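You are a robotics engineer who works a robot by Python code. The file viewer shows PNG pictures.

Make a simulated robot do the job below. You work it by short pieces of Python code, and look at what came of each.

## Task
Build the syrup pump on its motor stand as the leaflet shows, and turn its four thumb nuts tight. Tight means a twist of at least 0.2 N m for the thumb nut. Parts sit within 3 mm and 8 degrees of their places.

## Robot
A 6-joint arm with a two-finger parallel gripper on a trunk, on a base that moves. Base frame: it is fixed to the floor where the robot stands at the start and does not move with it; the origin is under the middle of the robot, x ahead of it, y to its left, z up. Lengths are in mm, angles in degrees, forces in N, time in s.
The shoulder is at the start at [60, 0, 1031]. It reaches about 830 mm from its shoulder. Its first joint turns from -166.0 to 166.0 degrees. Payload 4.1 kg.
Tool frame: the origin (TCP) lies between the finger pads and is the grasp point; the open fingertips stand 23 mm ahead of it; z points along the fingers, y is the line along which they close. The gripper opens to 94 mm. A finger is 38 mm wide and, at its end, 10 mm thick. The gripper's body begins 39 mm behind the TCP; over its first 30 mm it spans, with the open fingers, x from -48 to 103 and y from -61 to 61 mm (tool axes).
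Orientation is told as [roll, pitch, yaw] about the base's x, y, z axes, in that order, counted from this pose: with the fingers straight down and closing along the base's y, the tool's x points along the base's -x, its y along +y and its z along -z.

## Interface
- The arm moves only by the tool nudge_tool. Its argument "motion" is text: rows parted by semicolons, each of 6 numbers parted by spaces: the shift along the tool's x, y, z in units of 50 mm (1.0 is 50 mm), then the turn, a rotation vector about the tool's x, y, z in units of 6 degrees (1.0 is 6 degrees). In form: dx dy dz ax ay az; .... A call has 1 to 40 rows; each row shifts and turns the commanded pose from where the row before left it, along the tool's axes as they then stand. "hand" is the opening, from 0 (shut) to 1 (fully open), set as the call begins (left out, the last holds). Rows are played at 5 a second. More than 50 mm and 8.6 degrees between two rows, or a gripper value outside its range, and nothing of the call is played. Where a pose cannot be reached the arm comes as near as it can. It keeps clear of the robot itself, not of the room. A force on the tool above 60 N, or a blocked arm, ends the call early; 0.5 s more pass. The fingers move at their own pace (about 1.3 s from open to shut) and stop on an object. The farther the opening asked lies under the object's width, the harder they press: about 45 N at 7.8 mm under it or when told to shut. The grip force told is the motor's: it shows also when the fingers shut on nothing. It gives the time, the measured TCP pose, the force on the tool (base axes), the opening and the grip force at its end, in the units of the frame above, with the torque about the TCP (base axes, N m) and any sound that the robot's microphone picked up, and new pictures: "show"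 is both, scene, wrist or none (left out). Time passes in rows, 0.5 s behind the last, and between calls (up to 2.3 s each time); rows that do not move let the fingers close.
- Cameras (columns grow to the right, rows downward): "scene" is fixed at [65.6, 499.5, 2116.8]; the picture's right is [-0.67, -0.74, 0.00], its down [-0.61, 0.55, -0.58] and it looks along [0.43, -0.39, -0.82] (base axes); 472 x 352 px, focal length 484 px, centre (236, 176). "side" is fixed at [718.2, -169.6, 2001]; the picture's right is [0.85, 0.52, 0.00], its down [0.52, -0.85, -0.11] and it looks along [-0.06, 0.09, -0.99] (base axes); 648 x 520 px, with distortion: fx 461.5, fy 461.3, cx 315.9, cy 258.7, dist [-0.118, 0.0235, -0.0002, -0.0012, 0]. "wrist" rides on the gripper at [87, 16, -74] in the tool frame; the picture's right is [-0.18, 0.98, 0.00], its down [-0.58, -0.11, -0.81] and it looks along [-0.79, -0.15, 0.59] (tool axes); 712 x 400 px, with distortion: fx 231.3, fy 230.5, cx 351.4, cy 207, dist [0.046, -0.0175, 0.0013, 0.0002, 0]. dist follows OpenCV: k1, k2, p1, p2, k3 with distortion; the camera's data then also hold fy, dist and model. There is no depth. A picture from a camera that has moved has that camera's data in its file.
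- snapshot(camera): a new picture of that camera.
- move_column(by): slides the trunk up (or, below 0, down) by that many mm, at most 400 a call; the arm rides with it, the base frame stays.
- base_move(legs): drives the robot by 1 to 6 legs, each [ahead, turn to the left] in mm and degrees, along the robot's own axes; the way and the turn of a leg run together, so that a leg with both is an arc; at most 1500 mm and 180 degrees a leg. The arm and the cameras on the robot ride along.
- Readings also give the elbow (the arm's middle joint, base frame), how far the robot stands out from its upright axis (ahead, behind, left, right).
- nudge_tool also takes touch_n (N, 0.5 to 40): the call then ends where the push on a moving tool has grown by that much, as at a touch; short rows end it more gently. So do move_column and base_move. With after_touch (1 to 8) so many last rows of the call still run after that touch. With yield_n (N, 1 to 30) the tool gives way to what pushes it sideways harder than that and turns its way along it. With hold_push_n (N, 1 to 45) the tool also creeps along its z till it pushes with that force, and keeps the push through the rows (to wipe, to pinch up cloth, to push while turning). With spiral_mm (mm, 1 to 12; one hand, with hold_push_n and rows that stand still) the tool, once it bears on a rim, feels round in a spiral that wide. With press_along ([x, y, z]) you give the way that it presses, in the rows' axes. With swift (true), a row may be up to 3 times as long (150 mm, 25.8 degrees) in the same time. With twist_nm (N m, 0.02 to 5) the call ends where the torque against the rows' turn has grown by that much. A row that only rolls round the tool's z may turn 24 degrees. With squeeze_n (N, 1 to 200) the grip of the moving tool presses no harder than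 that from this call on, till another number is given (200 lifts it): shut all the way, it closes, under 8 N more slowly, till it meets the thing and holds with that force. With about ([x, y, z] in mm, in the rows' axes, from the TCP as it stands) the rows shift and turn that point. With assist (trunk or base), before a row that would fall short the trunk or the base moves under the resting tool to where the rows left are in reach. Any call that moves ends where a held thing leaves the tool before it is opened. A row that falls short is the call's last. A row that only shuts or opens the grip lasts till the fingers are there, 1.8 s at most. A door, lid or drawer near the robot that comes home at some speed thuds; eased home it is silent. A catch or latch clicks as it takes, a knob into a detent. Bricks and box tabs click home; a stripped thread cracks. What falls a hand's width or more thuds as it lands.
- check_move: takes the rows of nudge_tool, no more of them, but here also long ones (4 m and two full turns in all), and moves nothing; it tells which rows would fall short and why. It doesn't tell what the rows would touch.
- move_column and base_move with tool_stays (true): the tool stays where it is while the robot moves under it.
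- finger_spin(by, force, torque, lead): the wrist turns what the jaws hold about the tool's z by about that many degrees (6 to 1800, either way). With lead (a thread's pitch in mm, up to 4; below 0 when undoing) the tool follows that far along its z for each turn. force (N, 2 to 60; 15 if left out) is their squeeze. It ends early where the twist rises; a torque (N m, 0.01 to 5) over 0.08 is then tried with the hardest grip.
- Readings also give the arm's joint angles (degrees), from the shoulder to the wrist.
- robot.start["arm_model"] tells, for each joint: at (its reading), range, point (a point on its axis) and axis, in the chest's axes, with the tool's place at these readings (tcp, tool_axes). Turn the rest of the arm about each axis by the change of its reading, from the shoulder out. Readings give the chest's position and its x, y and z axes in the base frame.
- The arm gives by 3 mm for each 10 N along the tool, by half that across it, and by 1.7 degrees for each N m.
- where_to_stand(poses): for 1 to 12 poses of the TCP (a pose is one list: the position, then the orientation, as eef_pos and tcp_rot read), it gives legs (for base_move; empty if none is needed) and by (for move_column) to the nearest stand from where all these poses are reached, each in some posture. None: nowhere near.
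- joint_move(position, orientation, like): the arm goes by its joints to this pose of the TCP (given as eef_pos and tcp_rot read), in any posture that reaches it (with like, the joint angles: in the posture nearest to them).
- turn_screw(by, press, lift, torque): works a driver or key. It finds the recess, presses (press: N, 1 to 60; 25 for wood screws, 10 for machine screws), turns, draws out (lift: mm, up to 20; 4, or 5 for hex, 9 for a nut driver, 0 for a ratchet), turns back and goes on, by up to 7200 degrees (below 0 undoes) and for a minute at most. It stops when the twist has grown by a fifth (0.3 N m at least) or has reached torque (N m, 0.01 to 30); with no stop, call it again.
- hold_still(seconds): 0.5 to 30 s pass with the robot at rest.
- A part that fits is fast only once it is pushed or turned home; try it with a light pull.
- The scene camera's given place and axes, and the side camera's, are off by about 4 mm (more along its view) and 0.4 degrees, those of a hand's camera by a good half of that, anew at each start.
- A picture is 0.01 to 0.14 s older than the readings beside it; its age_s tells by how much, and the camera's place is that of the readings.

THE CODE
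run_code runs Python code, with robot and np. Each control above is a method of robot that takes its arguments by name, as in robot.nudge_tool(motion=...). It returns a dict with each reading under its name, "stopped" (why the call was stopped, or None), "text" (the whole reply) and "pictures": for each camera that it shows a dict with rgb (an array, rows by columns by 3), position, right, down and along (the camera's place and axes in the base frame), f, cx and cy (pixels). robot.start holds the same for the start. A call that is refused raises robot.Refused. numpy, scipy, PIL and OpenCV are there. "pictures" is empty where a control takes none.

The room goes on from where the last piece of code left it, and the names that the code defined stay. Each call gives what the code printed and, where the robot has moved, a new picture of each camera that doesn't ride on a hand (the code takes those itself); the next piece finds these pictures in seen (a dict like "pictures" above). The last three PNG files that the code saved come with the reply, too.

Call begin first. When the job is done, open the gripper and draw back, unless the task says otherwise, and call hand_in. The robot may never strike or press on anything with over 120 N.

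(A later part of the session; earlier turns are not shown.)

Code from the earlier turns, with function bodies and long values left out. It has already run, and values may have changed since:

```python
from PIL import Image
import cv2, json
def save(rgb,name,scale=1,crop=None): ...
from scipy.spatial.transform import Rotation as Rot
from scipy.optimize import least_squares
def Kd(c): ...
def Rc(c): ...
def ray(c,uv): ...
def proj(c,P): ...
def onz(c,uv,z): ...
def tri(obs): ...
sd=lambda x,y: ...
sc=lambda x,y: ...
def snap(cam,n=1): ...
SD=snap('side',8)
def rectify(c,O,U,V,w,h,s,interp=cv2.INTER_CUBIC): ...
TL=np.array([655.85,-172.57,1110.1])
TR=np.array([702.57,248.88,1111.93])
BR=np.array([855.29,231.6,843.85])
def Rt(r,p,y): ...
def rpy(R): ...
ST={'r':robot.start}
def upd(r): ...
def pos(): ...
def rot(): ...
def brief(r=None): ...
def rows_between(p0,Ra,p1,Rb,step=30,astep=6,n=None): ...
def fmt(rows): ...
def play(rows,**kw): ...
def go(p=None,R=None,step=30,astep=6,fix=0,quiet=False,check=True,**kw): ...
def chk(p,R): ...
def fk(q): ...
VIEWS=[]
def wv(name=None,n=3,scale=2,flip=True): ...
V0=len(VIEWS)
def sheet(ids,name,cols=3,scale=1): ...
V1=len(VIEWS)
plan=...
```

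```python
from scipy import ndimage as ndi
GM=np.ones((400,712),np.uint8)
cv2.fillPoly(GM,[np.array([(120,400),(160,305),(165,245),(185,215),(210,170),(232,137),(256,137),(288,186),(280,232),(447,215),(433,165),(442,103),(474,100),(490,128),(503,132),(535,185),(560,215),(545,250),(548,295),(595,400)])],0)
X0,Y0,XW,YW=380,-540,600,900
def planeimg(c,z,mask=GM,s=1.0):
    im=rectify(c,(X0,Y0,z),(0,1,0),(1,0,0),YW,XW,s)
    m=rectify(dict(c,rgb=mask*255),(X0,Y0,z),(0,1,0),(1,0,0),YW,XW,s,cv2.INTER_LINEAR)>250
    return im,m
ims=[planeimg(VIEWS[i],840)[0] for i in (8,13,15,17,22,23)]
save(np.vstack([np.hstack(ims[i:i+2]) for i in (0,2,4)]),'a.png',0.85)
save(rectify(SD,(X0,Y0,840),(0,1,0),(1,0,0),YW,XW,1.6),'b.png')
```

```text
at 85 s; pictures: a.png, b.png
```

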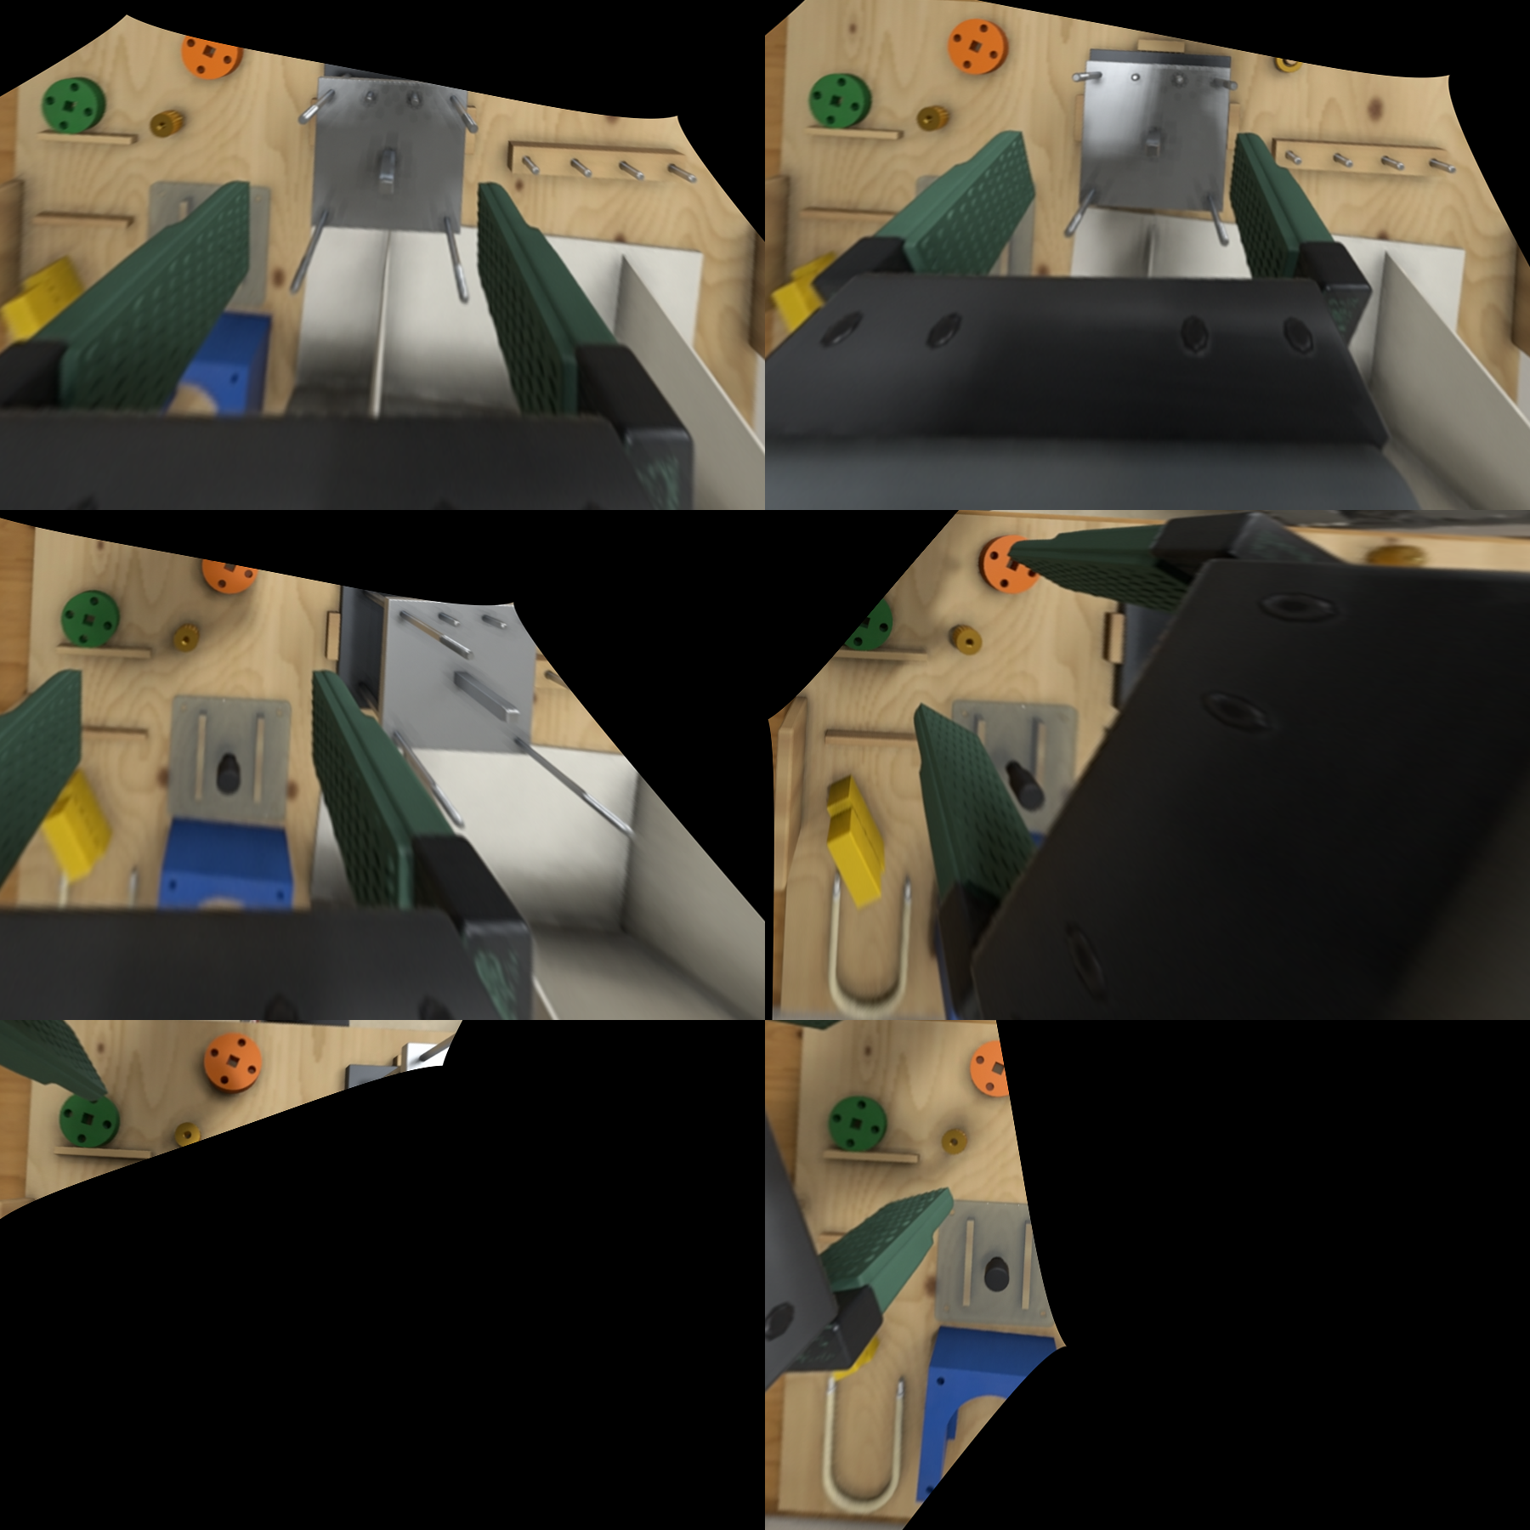

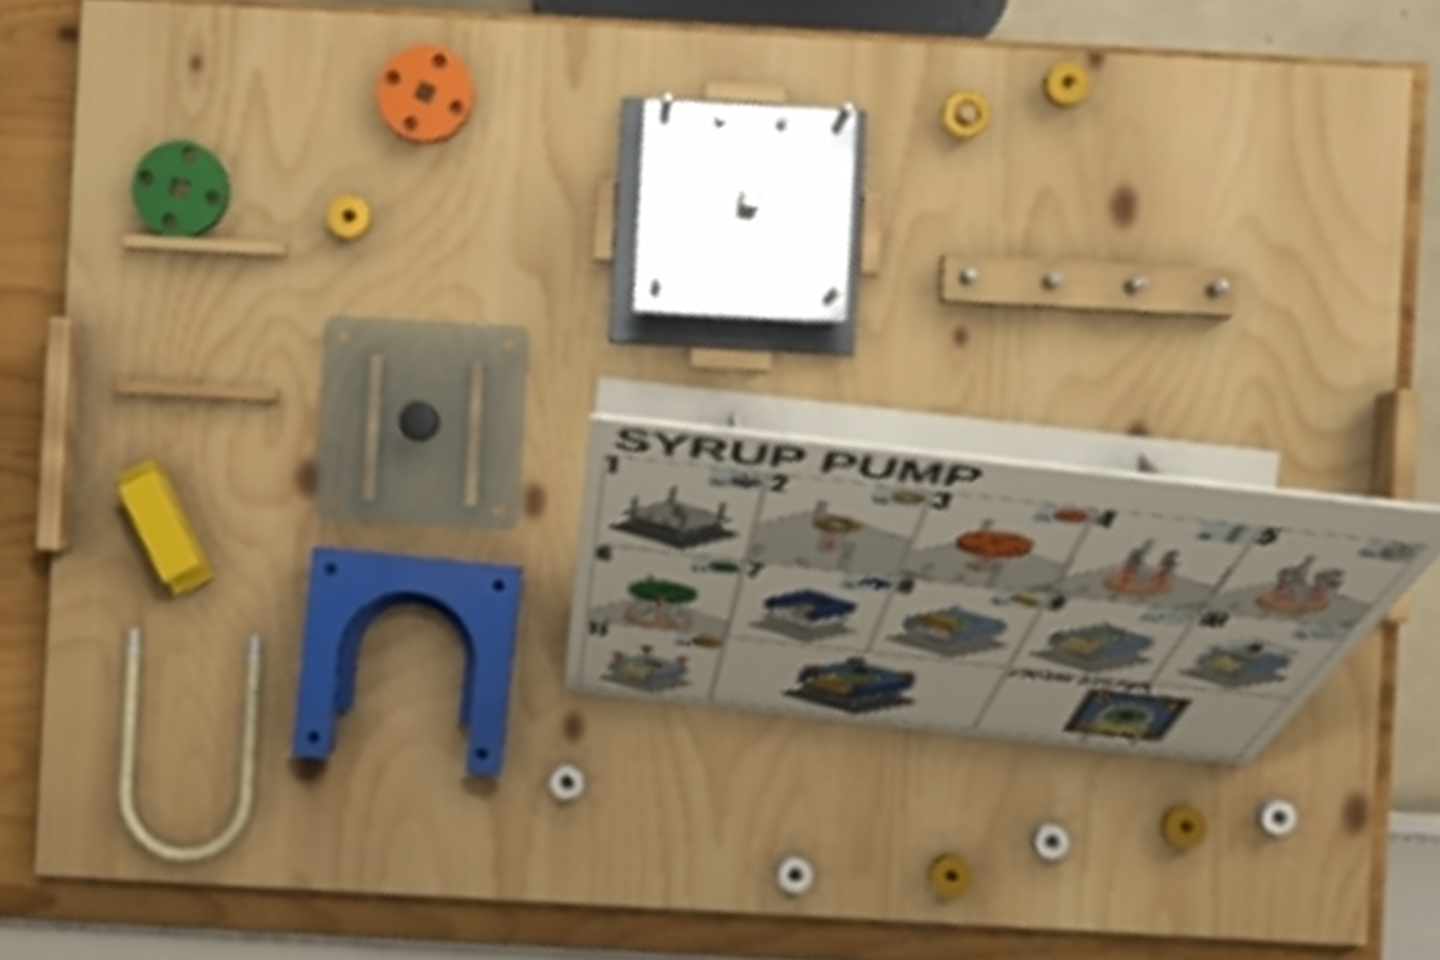

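```python
ZT=840.
BOX=[(406,470,-307,-243,14),(465,529,-459,-395,12),(526,541,-464,-360,10),(618,633,-468,-364,10),(500,532,-338,-306,24),(576,714,-344,-208,12),(628,660,-294,-262,40),
(428,614,-172,14,14),(445,595,-160,0,70),(445,470,-150,-10,125),(565,592,-150,-10,125),(536,582,44,235,36),(436,468,47,79,18),(416,450,110,142,24),(664,756,-468,-404,45),(718,870,-362,-210,45),(768,920,-468,-374,12),(574,728,-520,-490,45),(620,770,315,350,45),(610,870,-190,262,8)]
def objmask(c):
    m=GM.copy()
    polys=[[(x,y,ZT+z) for x in np.linspace(b[0],b[1],4) for y in np.linspace(b[2],b[3],4) for z in (0,b[4])] for b in BOX]
    polys.append([TL+a*(TR-TL)+b*(BR-TR) for a in np.linspace(0,1,8) for b in np.linspace(0,1,5)]+[(615,-168,840),(663,255,840)])
    for P in polys:
        P=np.array(P,float);Q=(P-c['position'])@Rc(c).T
        Q[:,2]=np.maximum(Q[:,2],0.45*np.linalg.norm(Q[:,:2],axis=1))
        K,d=Kd(c);uv=cv2.projectPoints(Q,np.zeros(3),np.zeros(3),K,d)[0][:,0]
        cv2.fillConvexPoly(m,cv2.convexHull(uv.round().astype(np.int32)),0)
    return m
TM=np.zeros((XW,YW),np.uint8); cv2.fillPoly(TM,[np.array([(58,5),(875,45),(848,583),(30,540)])],1)
def prep(c,z):
    im,m=planeimg(c,z,objmask(c)); m&=TM>0
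    hsv=cv2.cvtColor(im,cv2.COLOR_RGB2HSV); m&=(hsv[...,0]>8)&(hsv[...,0]<26)&(hsv[...,1]>45)
    g=np.log(im.astype(np.float32).sum(2)+10); mf=m.astype(np.float32)
    G=lambda s:cv2.GaussianBlur(g*mf,(0,0),s)/(cv2.GaussianBlur(mf,(0,0),s)+1e-6)
    return ((G(1.2)-G(5))*mf).astype(np.float32),m
def match(A,B,h=18,sr=7,stp=14):
    (a,ma),(b,mb)=A,B; out=[]
    ea=cv2.erode(ma.astype(np.uint8),np.ones((2*h+1,2*h+1),np.uint8),borderValue=0); eb=cv2.erode(mb.astype(np.uint8),np.ones((2*h+5,2*h+5),np.uint8),borderValue=0)
    ok=(ea&eb)>0
    for r in range(h+sr,XW-h-sr,stp):
        for cc in range(h+sr,YW-h-sr,stp):
            if not ok[r,cc]: continue
            s=cv2.matchTemplate(b[r-h-sr:r+h+sr+1,cc-h-sr:cc+h+sr+1],a[r-h:r+h+1,cc-h:cc+h+1],cv2.TM_CCOEFF_NORMED)
            i,j=np.unravel_index(s.argmax(),s.shape)
            if s[i,j]<0.75 or min(i,j)<1 or max(i,j)>2*sr-1: continue
            gq=np.array([s[i+1,j]-s[i-1,j],s[i,j+1]-s[i,j-1]])/2
            H=-np.array([[s[i+1,j]+s[i-1,j]-2*s[i,j],0],[0,s[i,j+1]+s[i,j-1]-2*s[i,j]]],float); H[0,1]=H[1,0]=-(s[i+1,j+1]+s[i-1,j-1]-s[i+1,j-1]-s[i-1,j+1])/4
            w,V=np.linalg.eigh(H)
            if w[0]<=0.004: continue
            d=np.linalg.solve(H,gq)
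            if np.abs(d).max()>1.2: continue
            W=(V*np.sqrt(w/0.1*0.15/max(1.05-s[i,j],0.1))).T
            out.append((X0+r,Y0+cc,X0+r+i-sr+d[0],Y0+cc+j-sr+d[1],W))
    return out
def allmatch(cams,z,**kw):
    PR=[prep(c,z) for c in cams];M=[]
    for i in range(len(cams)):
        for j in range(i+1,len(cams)):
            for xa,ya,xb,yb,W in match(PR[i],PR[j],**kw):
                M.append((i,j,Rc(cams[i])@(np.array([xa,ya,z])-cams[i]['position']),Rc(cams[j])@(np.array([xb,yb,z])-cams[j]['position']),W))
    return [np.array(x) for x in zip(*M)]
IDS=list(range(4,25)); cams=[VIEWS[i] for i in IDS]
MI,MJ,MA,MB,MW=allmatch(cams,840.)
print(len(MI),np.bincount(np.r_[MI,MJ],minlength=len(cams)))
HEt=np.mean([c['tR'].T@(c['position']-c['tp']) for c in cams],0); HER=Rot.from_matrix([c['tR'].T@Rc(c).T for c in cams]).mean().as_matrix()
print(HEt,HER)
def ortho(R): return Rot.from_matrix(R).as_matrix()
def solve(base,free,sp=1.0,sa=0.15):
    P0=np.array([b[0] for b in base]);Rb=np.array([b[1] for b in base]);n=len(base)
    def poses(x):
        Rr=Rb@Rot.from_rotvec(np.radians(x[3:6])).as_matrix();P=P0+Rb@x[:3]
        if free:
            e=x[7:].reshape(n,6);P=P+e[:,:3];Rr=Rot.from_rotvec(np.radians(e[:,3:])).as_matrix()@Rr
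        return P,Rr
    def f(x):
        P,Rr=poses(x)
        def hit(I,A):
            v=np.einsum('nij,nj->ni',Rr[I],A);return (P[I]+v*((x[6]-P[I,2])/v[:,2])[:,None])[:,:2]
        r=np.einsum('nij,nj->ni',MW,hit(MI,MA)-hit(MJ,MB)).ravel()/0.4
        r=np.sign(r)*np.sqrt(2*np.log1p(r*r/2))
        return np.r_[r,x[:3]/3,x[3:6]/0.3,(x[7:].reshape(n,6)/[sp,sp,sp,sa,sa,sa]).ravel() if free else []]
    s=least_squares(f,np.r_[np.zeros(6),840,np.zeros(6*n if free else 0)])
    print('he',s.x[:7],'rms',np.sqrt(np.mean(s.fun[:2*len(MI)]**2)))
    return s,poses(s.x)
bcam=[(c['position'],ortho(Rc(c).T)) for c in cams]; btcp=[(c['tp']+c['tR']@HEt,c['tR']@HER) for c in cams]
solve(bcam,False);solve(btcp,False)
s1,(PP,RR)=solve(bcam,True); print(s1.x[7:].reshape(-1,6))
s2,_=solve(btcp,True); print(s2.x[7:].reshape(-1,6))
```

```text
258 [ 8  8 14 29 40  0  9 25  5 59  2 46 20  5  0 23 29 54 31 71 38]
[ 87.2   16.55 -74.09] [[-0.18 -0.58 -0.79]
 [ 0.98 -0.11 -0.15]
 [-0.   -0.81  0.59]]
he [  0.97   3.07   1.52  -0.09   0.04  -0.1  860.88] rms 1.1520070928471065
he [  3.34   2.55   2.85  -0.39   0.01  -0.74 866.68] rms 1.4896878653100343
he [  1.12   2.73   0.11  -0.32  -0.17   0.04 861.66] rms 0.5001314339708671
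[[-0.25  0.55  0.53  0.06  0.   -0.01]
 [ 0.25 -0.55 -0.48 -0.01 -0.01  0.02]
 [ 0.38  0.26 -0.44 -0.02 -0.03  0.03]
 [-0.23 -0.44  0.23  0.03  0.03 -0.08]
 [ 0.55 -0.53  0.45  0.05 -0.01 -0.  ]
 [-0.   -0.   -0.    0.   -0.   -0.  ]
 [ 0.19 -0.27 -0.29 -0.06 -0.02 -0.  ]
 [-0.24  0.66 -0.34  0.01 -0.01 -0.03]
 [-0.13 -0.35  0.34 -0.06  0.02 -0.01]
 [-0.4   0.33  0.01 -0.01  0.01  0.09]
 [-1.56 -1.58  1.01 -0.29  0.06 -0.35]
 [ 0.46  0.23  0.52  0.02  0.01  0.05]
 [-0.52  0.33 -1.6   0.09  0.13  0.01]
 [ 0.22  0.55  0.8   0.04 -0.07  0.07]
 [ 0.   -0.    0.    0.    0.   -0.  ]
 [ 1.15  0.03  0.36  0.01 -0.1   0.01]
 [ 1.02 -0.05  0.18 -0.01 -0.1   0.06]
 [ 0.4   0.19 -0.47 -0.09  0.05  0.11]
 [-0.55  0.02 -0.12  0.02  0.03 -0.07]
 [-0.14  0.31  0.05  0.06 -0.07 -0.05]
 [-0.6   0.31 -0.75  0.09  0.05 -0.  ]]
he [  0.81   2.63   1.96  -0.28  -0.06   0.01 862.08] rms 0.53144638244928
[[ 0.46  0.41  0.5   0.06 -0.06 -0.02]
 [-0.46 -0.41 -0.37 -0.02  0.04  0.01]
 [ 0.06 -0.21  0.14 -0.   -0.01  0.02]
 [-0.2   0.79 -0.02  0.06  0.02 -0.02]
 [-0.25 -1.16  0.63  0.02  0.05 -0.02]
 [ 0.   -0.   -0.   -0.   -0.   -0.  ]
 [ 0.93 -0.32 -0.23 -0.04 -0.09 -0.08]
 [ 0.04  0.49 -0.23  0.01 -0.03  0.05]
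 [-0.71 -0.3   0.38 -0.03  0.07 -0.09]
 [ 0.25  0.4  -0.56 -0.07 -0.05  0.1 ]
 [-0.45 -0.35  0.12 -0.04  0.03 -0.09]
 [ 0.59  0.3   0.41  0.02 -0.08  0.05]
 [-0.32 -0.49 -0.45  0.03  0.08 -0.01]
 [-0.45  0.76  0.68  0.05 -0.01  0.08]
 [ 0.   -0.   -0.   -0.    0.   -0.  ]
 [-0.24  0.01  0.96 -0.04 -0.   -0.04]
 [ 1.17  0.19 -0.07  0.04 -0.12  0.03]
 [ 0.43  0.2  -0.49 -0.06 -0.01  0.02]
 [ 0.07 -0.24 -0.1  -0.01 -0.02 -0.02]
 [-0.36  0.2  -0.13  0.03  0.01  0.02]
 [-0.57 -0.27 -1.16  0.06  0.11 -0.01]]
at 85 s; pictures: none, as the robot has not moved
```

```python
ZT=861.
def mkcam(c,P,R): return dict(c,position=P,right=R[:,0],down=R[:,1],along=R[:,2])
for it in range(2):
    cams2=[mkcam(c,P,R) for c,P,R in zip(cams,PP,RR)]
    MI,MJ,MA,MB,MW=allmatch(cams2,s1.x[6],h=15,sr=5,stp=12)
    print(len(MI),np.bincount(np.r_[MI,MJ],minlength=len(cams)))
    s1,(PP,RR)=solve(bcam,True)
solve(bcam,False);solve(btcp,False)
print(s1.x[7:].reshape(-1,6))
s2,_=solve(btcp,True); print(s1.x[7:].reshape(-1,6).std(0),s2.x[7:].reshape(-1,6).std(0))
cams2=[mkcam(c,P,R) for c,P,R in zip(cams,PP,RR)]
acc=[];
for c in cams2:
    im,m=planeimg(c,s1.x[6],objmask(c)); a=im.astype(float); a[~m]=np.nan; acc.append(a)
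import warnings; warnings.filterwarnings('ignore')
save(np.nan_to_num(np.nanmedian(acc,0)),'a.png',1.6)
```

```text
2035 [156  97 165 110 334   0 112 113  41 495  18 304 363 249 201 143 208 231 173 305 252]
he [  0.74   2.18   1.33  -0.32   0.04  -0.07 862.94] rms 0.3995154259787464
2349 [163 100 165 110 360   0 110 118  41 552 342 326 399 285 224 164 218 222 189 326 284]
he [  0.69   1.98   1.57  -0.31   0.03  -0.03 862.58] rms 0.41514637248664604
he [  1.04   3.02   1.32  -0.2    0.04  -0.16 862.85] rms 1.3696266687474403
he [  1.41   3.29   1.33  -0.25   0.11  -0.44 862.88] rms 1.5673918508386886
[[-0.44  0.56  1.29 -0.02  0.06  0.  ]
 [-0.12 -0.57  0.13 -0.04 -0.04  0.05]
 [ 0.54 -0.54  0.65 -0.08  0.01  0.11]
 [-0.28 -1.04  0.81  0.05 -0.02 -0.09]
 [ 1.37 -0.43  0.49  0.03  0.05 -0.  ]
 [ 0.    0.    0.    0.   -0.   -0.  ]
 [ 0.26 -0.74 -0.06  0.09 -0.06 -0.08]
 [-0.2   0.72 -0.52 -0.   -0.03  0.01]
 [-0.03 -0.39  0.27 -0.04 -0.04 -0.05]
 [ 0.23  0.52  0.35 -0.04  0.05  0.14]
 [ 0.23 -1.08  0.11  0.07  0.    0.01]
 [ 0.05 -0.35  0.17  0.05 -0.02  0.01]
 [-0.7   0.32 -1.72  0.04  0.06  0.05]
 [-0.53  1.42  0.62 -0.08 -0.06 -0.06]
 [ 0.62  0.58 -0.68  0.08 -0.    0.03]
 [ 0.58  0.32  0.17  0.02  0.01 -0.06]
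 [ 0.87 -0.43  0.57  0.13  0.02 -0.07]
 [ 0.35  0.27 -0.64 -0.15  0.12  0.07]
 [-1.13 -0.24 -0.53  0.05  0.09 -0.04]
 [-0.69  0.37 -0.47 -0.02 -0.1  -0.02]
 [-0.99  0.71 -1.01  0.05  0.    0.  ]]
he [  0.83   1.83   2.66  -0.32   0.02  -0.02 862.15] rms 0.41492236094321827
[0.61 0.64 0.67 0.06 0.05 0.06] [0.66 0.76 0.9  0.08 0.08 0.08]
at 85 s; pictures: a.png
```

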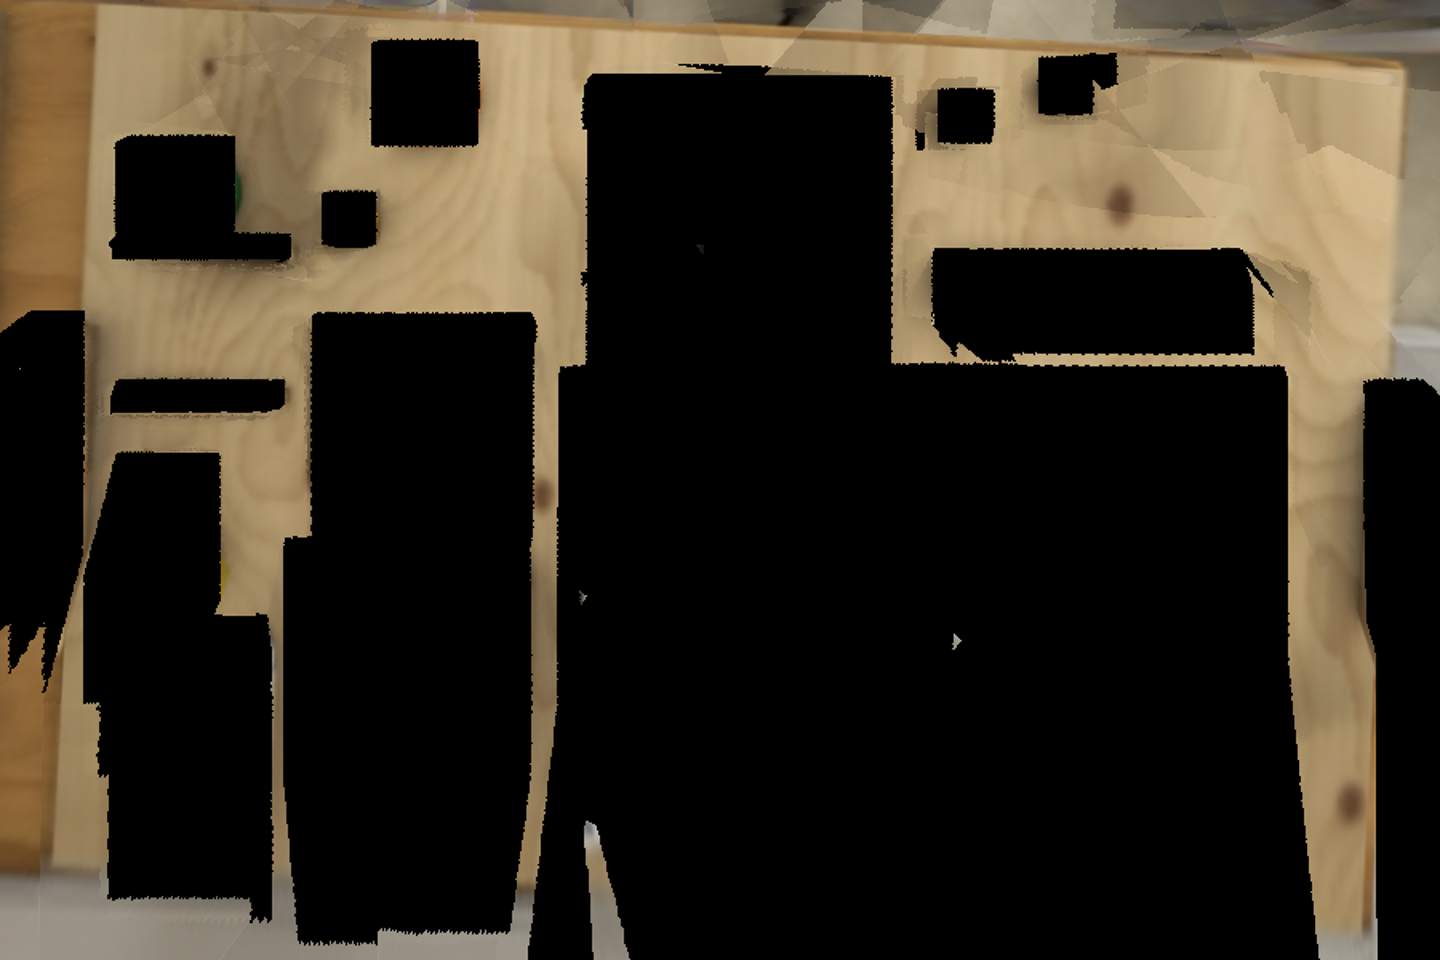

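```python
ZT=862.4
hx=(s1.x[:6]+s2.x[:6])/2
dT=hx[:3];dRm=Rot.from_rotvec(np.radians(hx[3:6])).as_matrix()
HT=HEt+HER@dT; HR=HER@dRm
print(HT,HR)
def toolfromcam(c):
    Rr=ortho(Rc(c).T)@HER.T; return np.array(c['position'])-Rr@HEt,Rr
def fuse(c):
    p1,R1=toolfromcam(c)
    R=Rot.from_matrix([R1,c['tR']]).mean().as_matrix()
    # fuse at the camera place for the camera, at the TCP for the tool
    p=(c['tp']+(np.array(c['position'])-R@HEt))/2
    d=mkcam(c,p+R@HT,R@HR); d['fp']=p; d['fR']=R; return d
def withpose(c,P,R):
    d=mkcam(c,P,R); d['fR']=R@HR.T; d['fp']=P-d['fR']@HT; return d
CV={i:fuse(VIEWS[i]) for i in range(len(VIEWS))}
for k,i in enumerate(IDS):
    if i!=9: CV[i]=withpose(VIEWS[i],PP[k],RR[k])
from PIL import ImageDraw
def zoom(c,cen,half=(60,60),s=6,grid=20,marks=None,gain=1.0):
    x0=int(round(cen[0]-half[0]));y0=int(round(cen[1]-half[1]))
    im=Image.fromarray((c['rgb']*float(gain)).clip(0,255).astype(np.uint8)).crop((x0,y0,x0+2*half[0],y0+2*half[1])).resize((2*half[0]*s,2*half[1]*s),Image.BICUBIC)
    d=ImageDraw.Draw(im)
    if grid:
        for x in range((x0//grid+1)*grid,x0+2*half[0],grid):
            X=(x-x0+.5)*s; d.line([X,0,X,8],fill=(255,0,0)); d.text((X+2,8),str(x),fill=(255,0,0))
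        for y in range((y0//grid+1)*grid,y0+2*half[1],grid):
            Y=(y-y0+.5)*s; d.line([0,Y,8,Y],fill=(255,0,0)); d.text((10,Y-4),str(y),fill=(255,0,0))
    if marks is not None:
        for m in marks:
            m=np.atleast_2d(m); q=[((u-x0+.5)*s,(v-y0+.5)*s) for u,v in m]
            if len(q)==1: X,Y=q[0]; d.line([X-5,Y,X+5,Y],fill=(255,0,255)); d.line([X,Y-5,X,Y+5],fill=(255,0,255))
            else: d.line(q,fill=(255,0,255))
    return np.array(im)
def tile(ims,name,cols=2):
    h=max(i.shape[0] for i in ims);w=max(i.shape[1] for i in ims)
    ims=[np.pad(i,((0,h-i.shape[0]+2),(0,w-i.shape[1]+2),(0,0))) for i in ims]
    while len(ims)%cols: ims.append(np.zeros_like(ims[0]))
    save(np.vstack([np.hstack(ims[i:i+cols]) for i in range(0,len(ims),cols)]),name)
h2=lambda x,y:(x/2-.25,y/2-.25)
print('TR',tri([(CV[0],h2(135,432)),(CV[2],h2(181,496)),(CV[1],h2(3,359))]))
tile([zoom(CV[8],(360,100),(120,100),3),zoom(CV[13],(360,110),(120,100),3),zoom(CV[14],(360,100),(120,100),3),zoom(CV[9],(335,105),(120,100),3)],'a.png')
tile([zoom(CV[10],(320,95),(120,100),3),zoom(CV[11],(400,95),(120,100),3),zoom(CV[12],(380,95),(140,100),3),zoom(CV[15],(590,100),(120,100),3)],'b.png')
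tile([zoom(CV[5],(290,80),(50,70),6),zoom(CV[7],(420,85),(50,70),6),zoom(CV[6],(260,80),(60,80),5),zoom(CV[17],(335,130),(40,40),6),zoom(CV[17],(120,165),(70,70),4),zoom(CV[20],(270,120),(60,60),5)],'c.png',3)
```

```text
[ 84.27  16.78 -74.37] [[-0.18 -0.58 -0.8 ]
 [ 0.98 -0.11 -0.15]
 [-0.   -0.81  0.59]]
TR (array([ 713.31,  253.3 , 1120.72]), array([0.33, 0.35, 0.55]))
at 85 s; pictures: a.png, b.png, c.png
```

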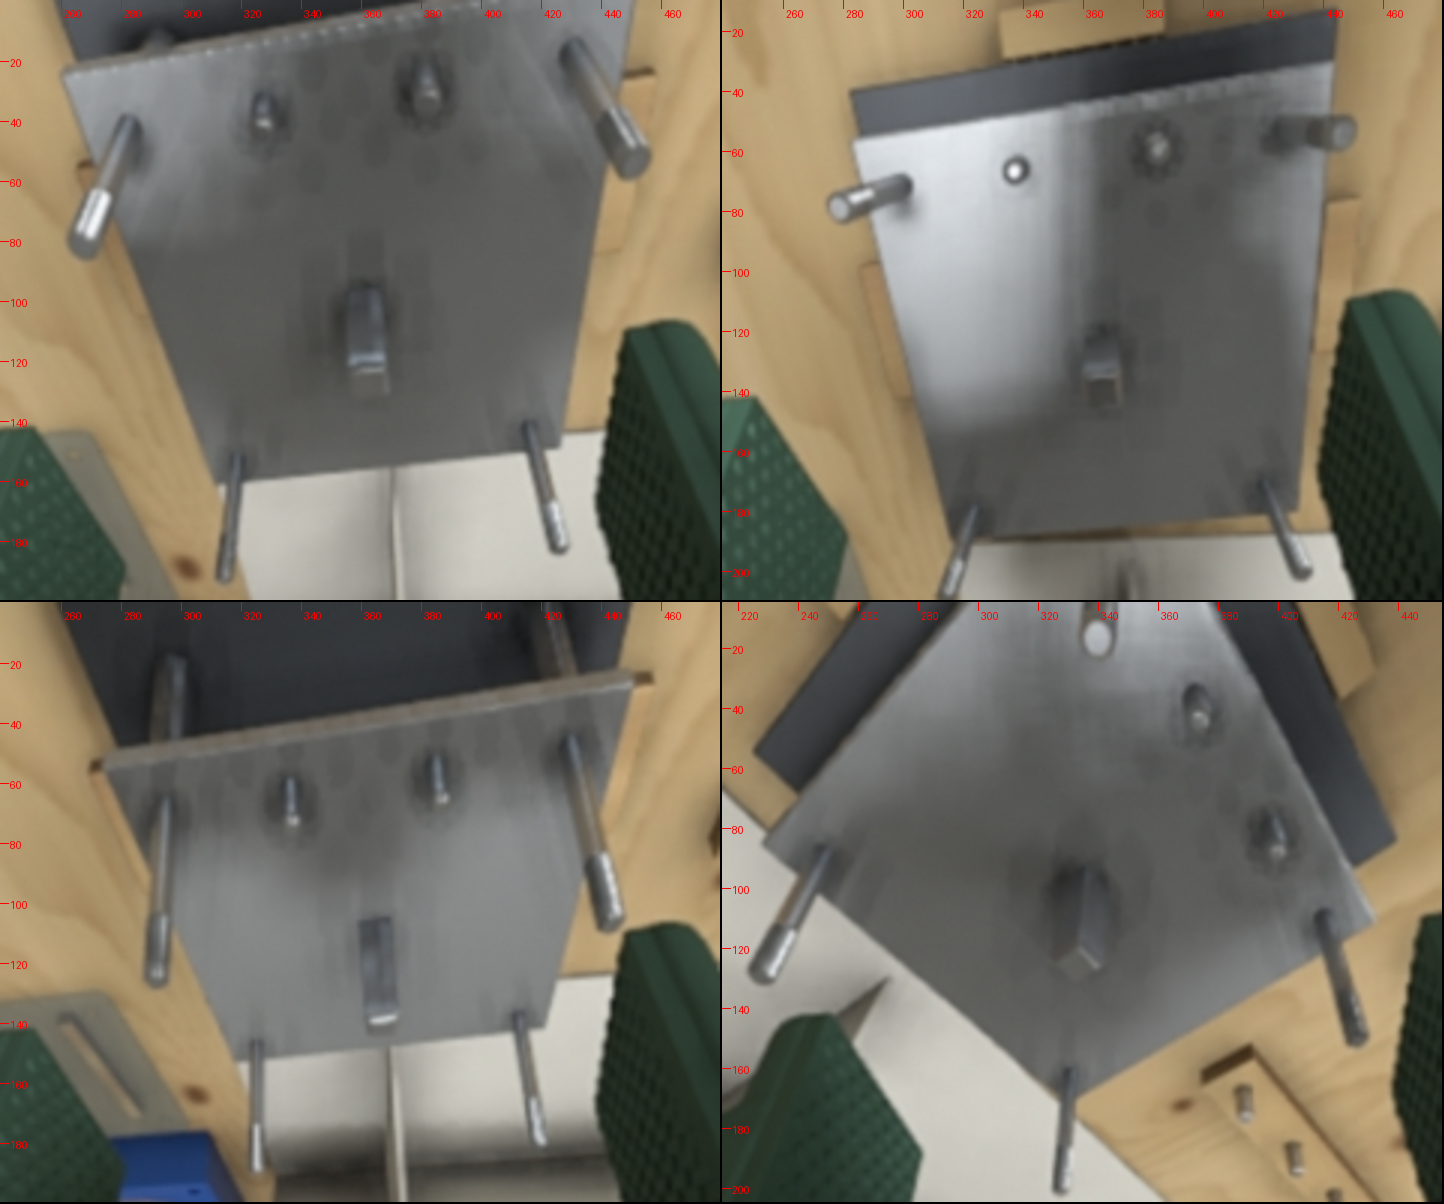

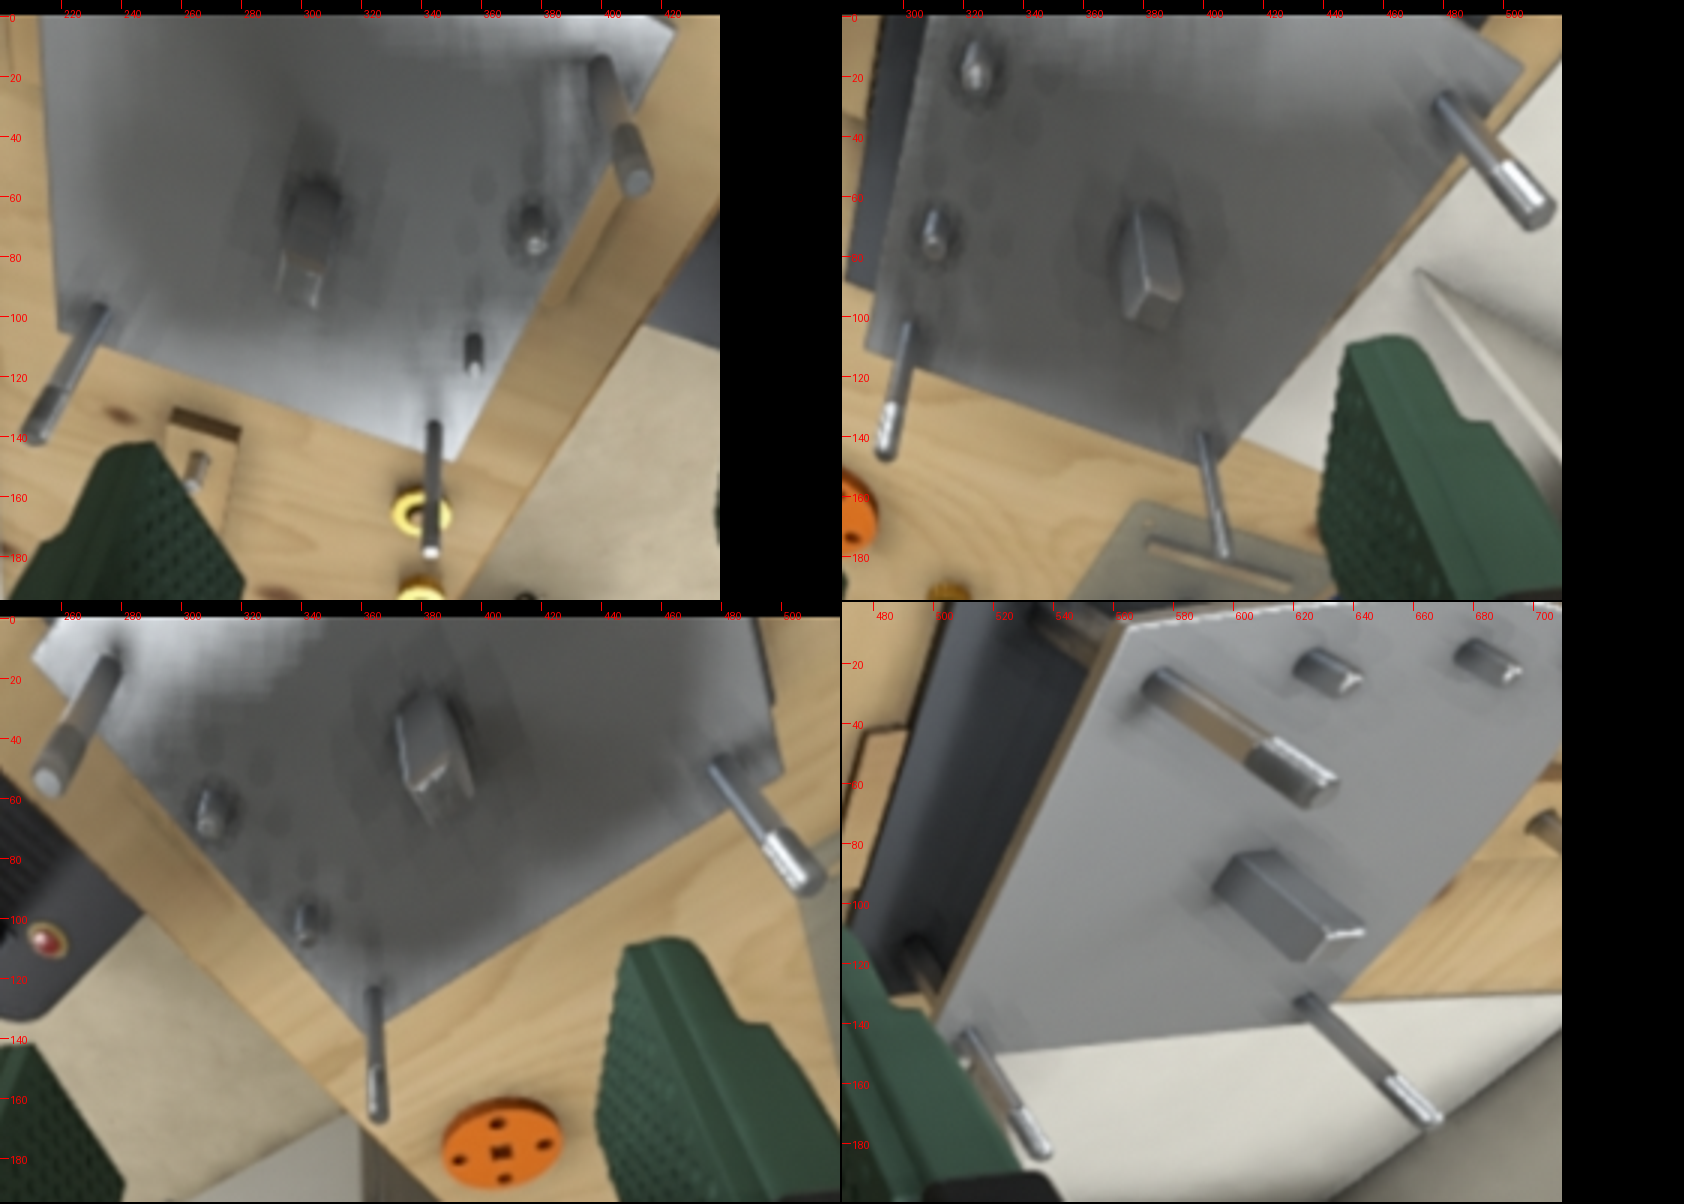

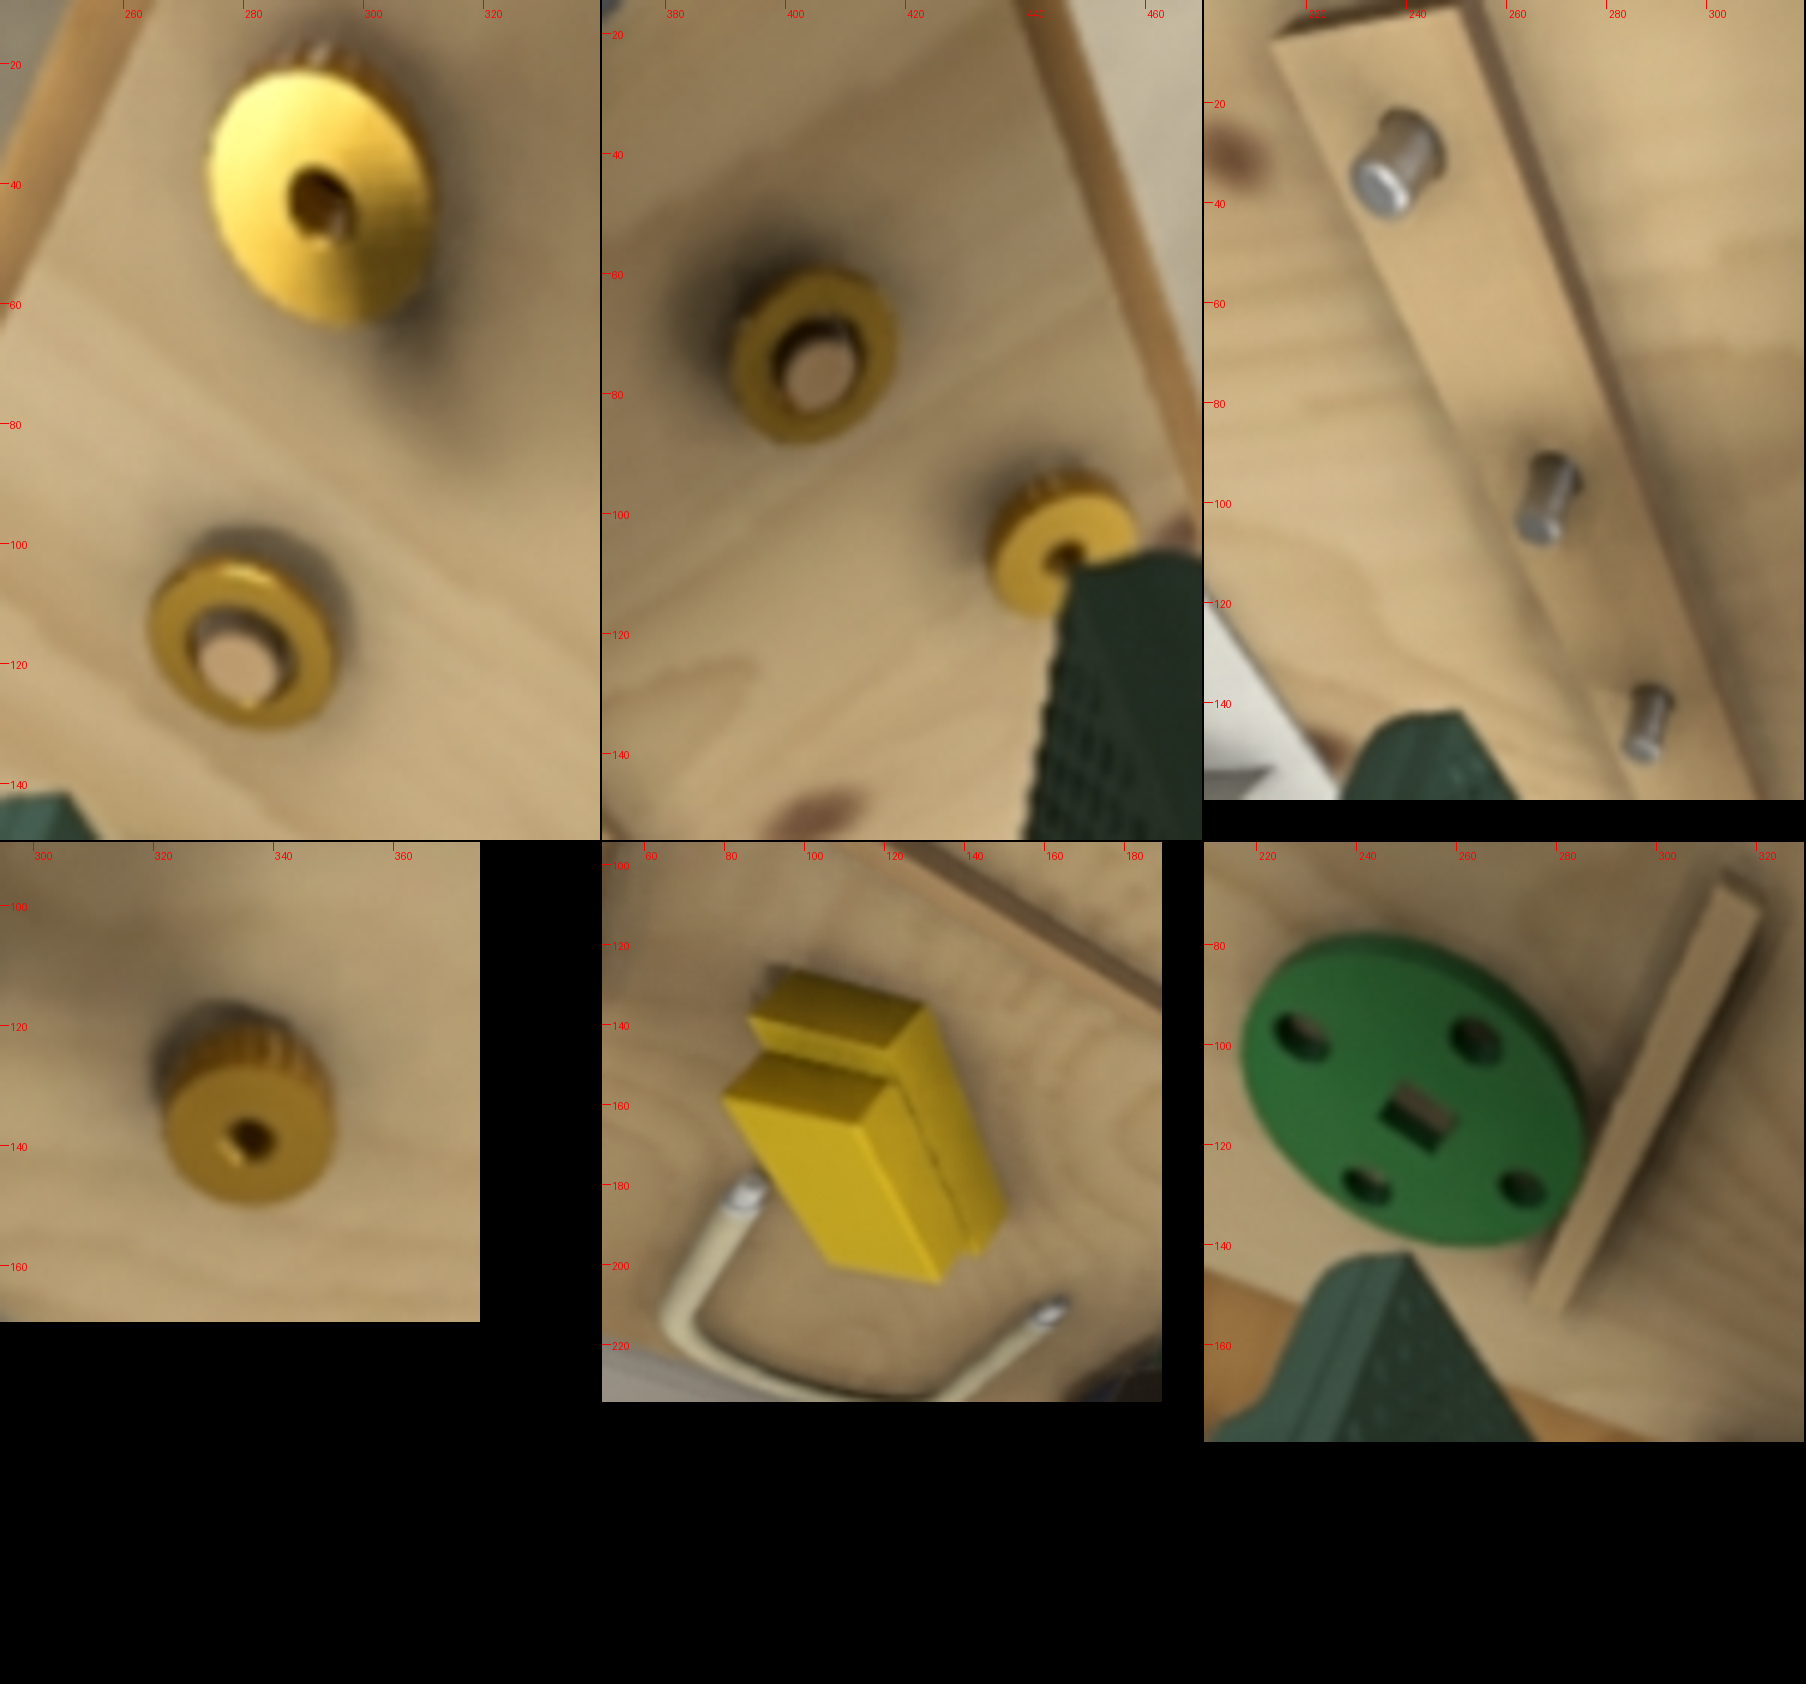

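```python
T_={8:((240,0),(0,0)),13:((240,10),(722,0)),14:((240,0),(0,602)),9:((215,5),(722,602)),10:((200,-5),(0,0)),11:((280,-5),(842,0)),12:((240,-5),(0,602)),15:((470,0),(842,602))}
def tp_(v,xy): o,f=T_[v]; return (o[0]+(xy[0]-f[0])/3-.5+1/6,o[1]+(xy[1]-f[1])/3-.5+1/6)
OB={'sFR':{8:(85,242),13:(840,206),14:(157,980),9:(1098,639),10:(637,181),11:(886,453),12:(378,1115),15:(1321,792)},
'sFL':{8:(631,160),13:(1339,131),14:(610,921),9:(1357,1038),10:(431,552),12:(47,781)},
'sBR':{8:(226,577),13:(949,593),14:(257,1169),9:(764,968),11:(1224,552),12:(810,882),15:(1042,1153)},
'sBL':{8:(559,546),13:(1302,571),14:(541,1139),9:(1062,1188),10:(36,434),11:(1537,212),15:(1432,1123)},
'cFR':{8:(63,74),13:(853,141),14:(104,770),10:(675,31),11:(864,349)},'cFL':{13:(1333,63),14:(633,682),9:(1374,918),10:(455,461),12:(31,657)},
'cBR':{8:(218,484),14:(234,1061),9:(762,843),12:(784,771)},'cBL':{8:(561,447),13:(1297,510),14:(544,1027),10:(58,330),11:(1523,68)},
'shaft':{8:(368,382),13:(1102,390),14:(381,1024),9:(1077,964),10:(299,292),11:(1151,309),12:(441,797),15:(1331,945)},
'dR':{8:(264,121),13:(1015,171),14:(293,821),9:(1201,717),10:(535,243),11:(935,245),12:(307,935)},'dL':{8:(428,97),13:(1158,148),14:(441,798),9:(1277,846),10:(475,371),11:(976,76),12:(210,823)}}
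PT={}
for k,o in OB.items():
    PT[k],e=tri([(CV[v],tp_(v,xy)) for v,xy in o.items()]); print(k,PT[k],e)
def ortho_view(c,cen,half=40,s=6,marks=None,gain=1.):
    cen=np.array(cen,float)
    im=rectify(c,cen+[half,half,0],(0,-1,0),(-1,0,0),2*half,2*half,s)
    im=Image.fromarray((im*float(gain)).clip(0,255).astype(np.uint8));d=ImageDraw.Draw(im);m=half*s
    d.line([m-6,m,m+6,m],fill=(255,0,255));d.line([m,m-6,m,m+6],fill=(255,0,255))
    for mk in (marks or []):
        q=[((cen[1]+half-p[1])*s,(cen[0]+half-p[0])*s) for p in np.atleast_2d(mk)]
        if len(q)==1: X,Y=q[0]; d.line([X-4,Y,X+4,Y],fill=(0,255,255)); d.line([X,Y-4,X,Y+4],fill=(0,255,255))
        else: d.line(q,fill=(0,255,255))
    return np.array(im)
tile([ortho_view(CV[i],(438,-272,870),40,5) for i in (8,13,18,22,12,23)]+[ortho_view(CV[i],(495,-421,868),40,5) for i in (13,15,20,21,23,24)],'a.png',3)
```

```text
sFR [ 469.38 -125.05  978.15] [0.46 0.25 0.24 0.73 0.82 0.33 0.28 0.34]
sFL [474.22 -25.59 978.47] [0.21 0.33 0.42 0.73 0.92 0.19]
sBR [ 569.   -129.97  977.53] [0.64 1.01 0.84 1.07 0.72 1.   0.16]
sBL [574.06 -30.21 977.67] [0.32 0.23 0.8  0.27 0.64 0.05 0.82]
cFR [ 457.45 -135.9   923.41] [0.33 0.5  0.27 0.47 0.14]
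cFL [463.55 -13.58 922.45] [0.21 0.51 0.94 0.88 0.18]
cBR [ 580.76 -142.49  922.09] [0.79 0.67 0.28 0.4 ]
cBL [586.35 -19.44 922.65] [0.68 0.27 0.09 0.18 0.28]
shaft [521.51 -77.98 960.27] [0.04 0.2  0.79 0.4  1.5  0.31 0.67 0.63]
dR [470.87 -93.01 934.94] [0.73 0.33 0.24 0.23 0.88 0.72 0.74]
dL [472.51 -57.15 935.37] [0.11 0.2  0.53 0.64 1.26 0.35 0.68]
at 85 s; pictures: a.png
```

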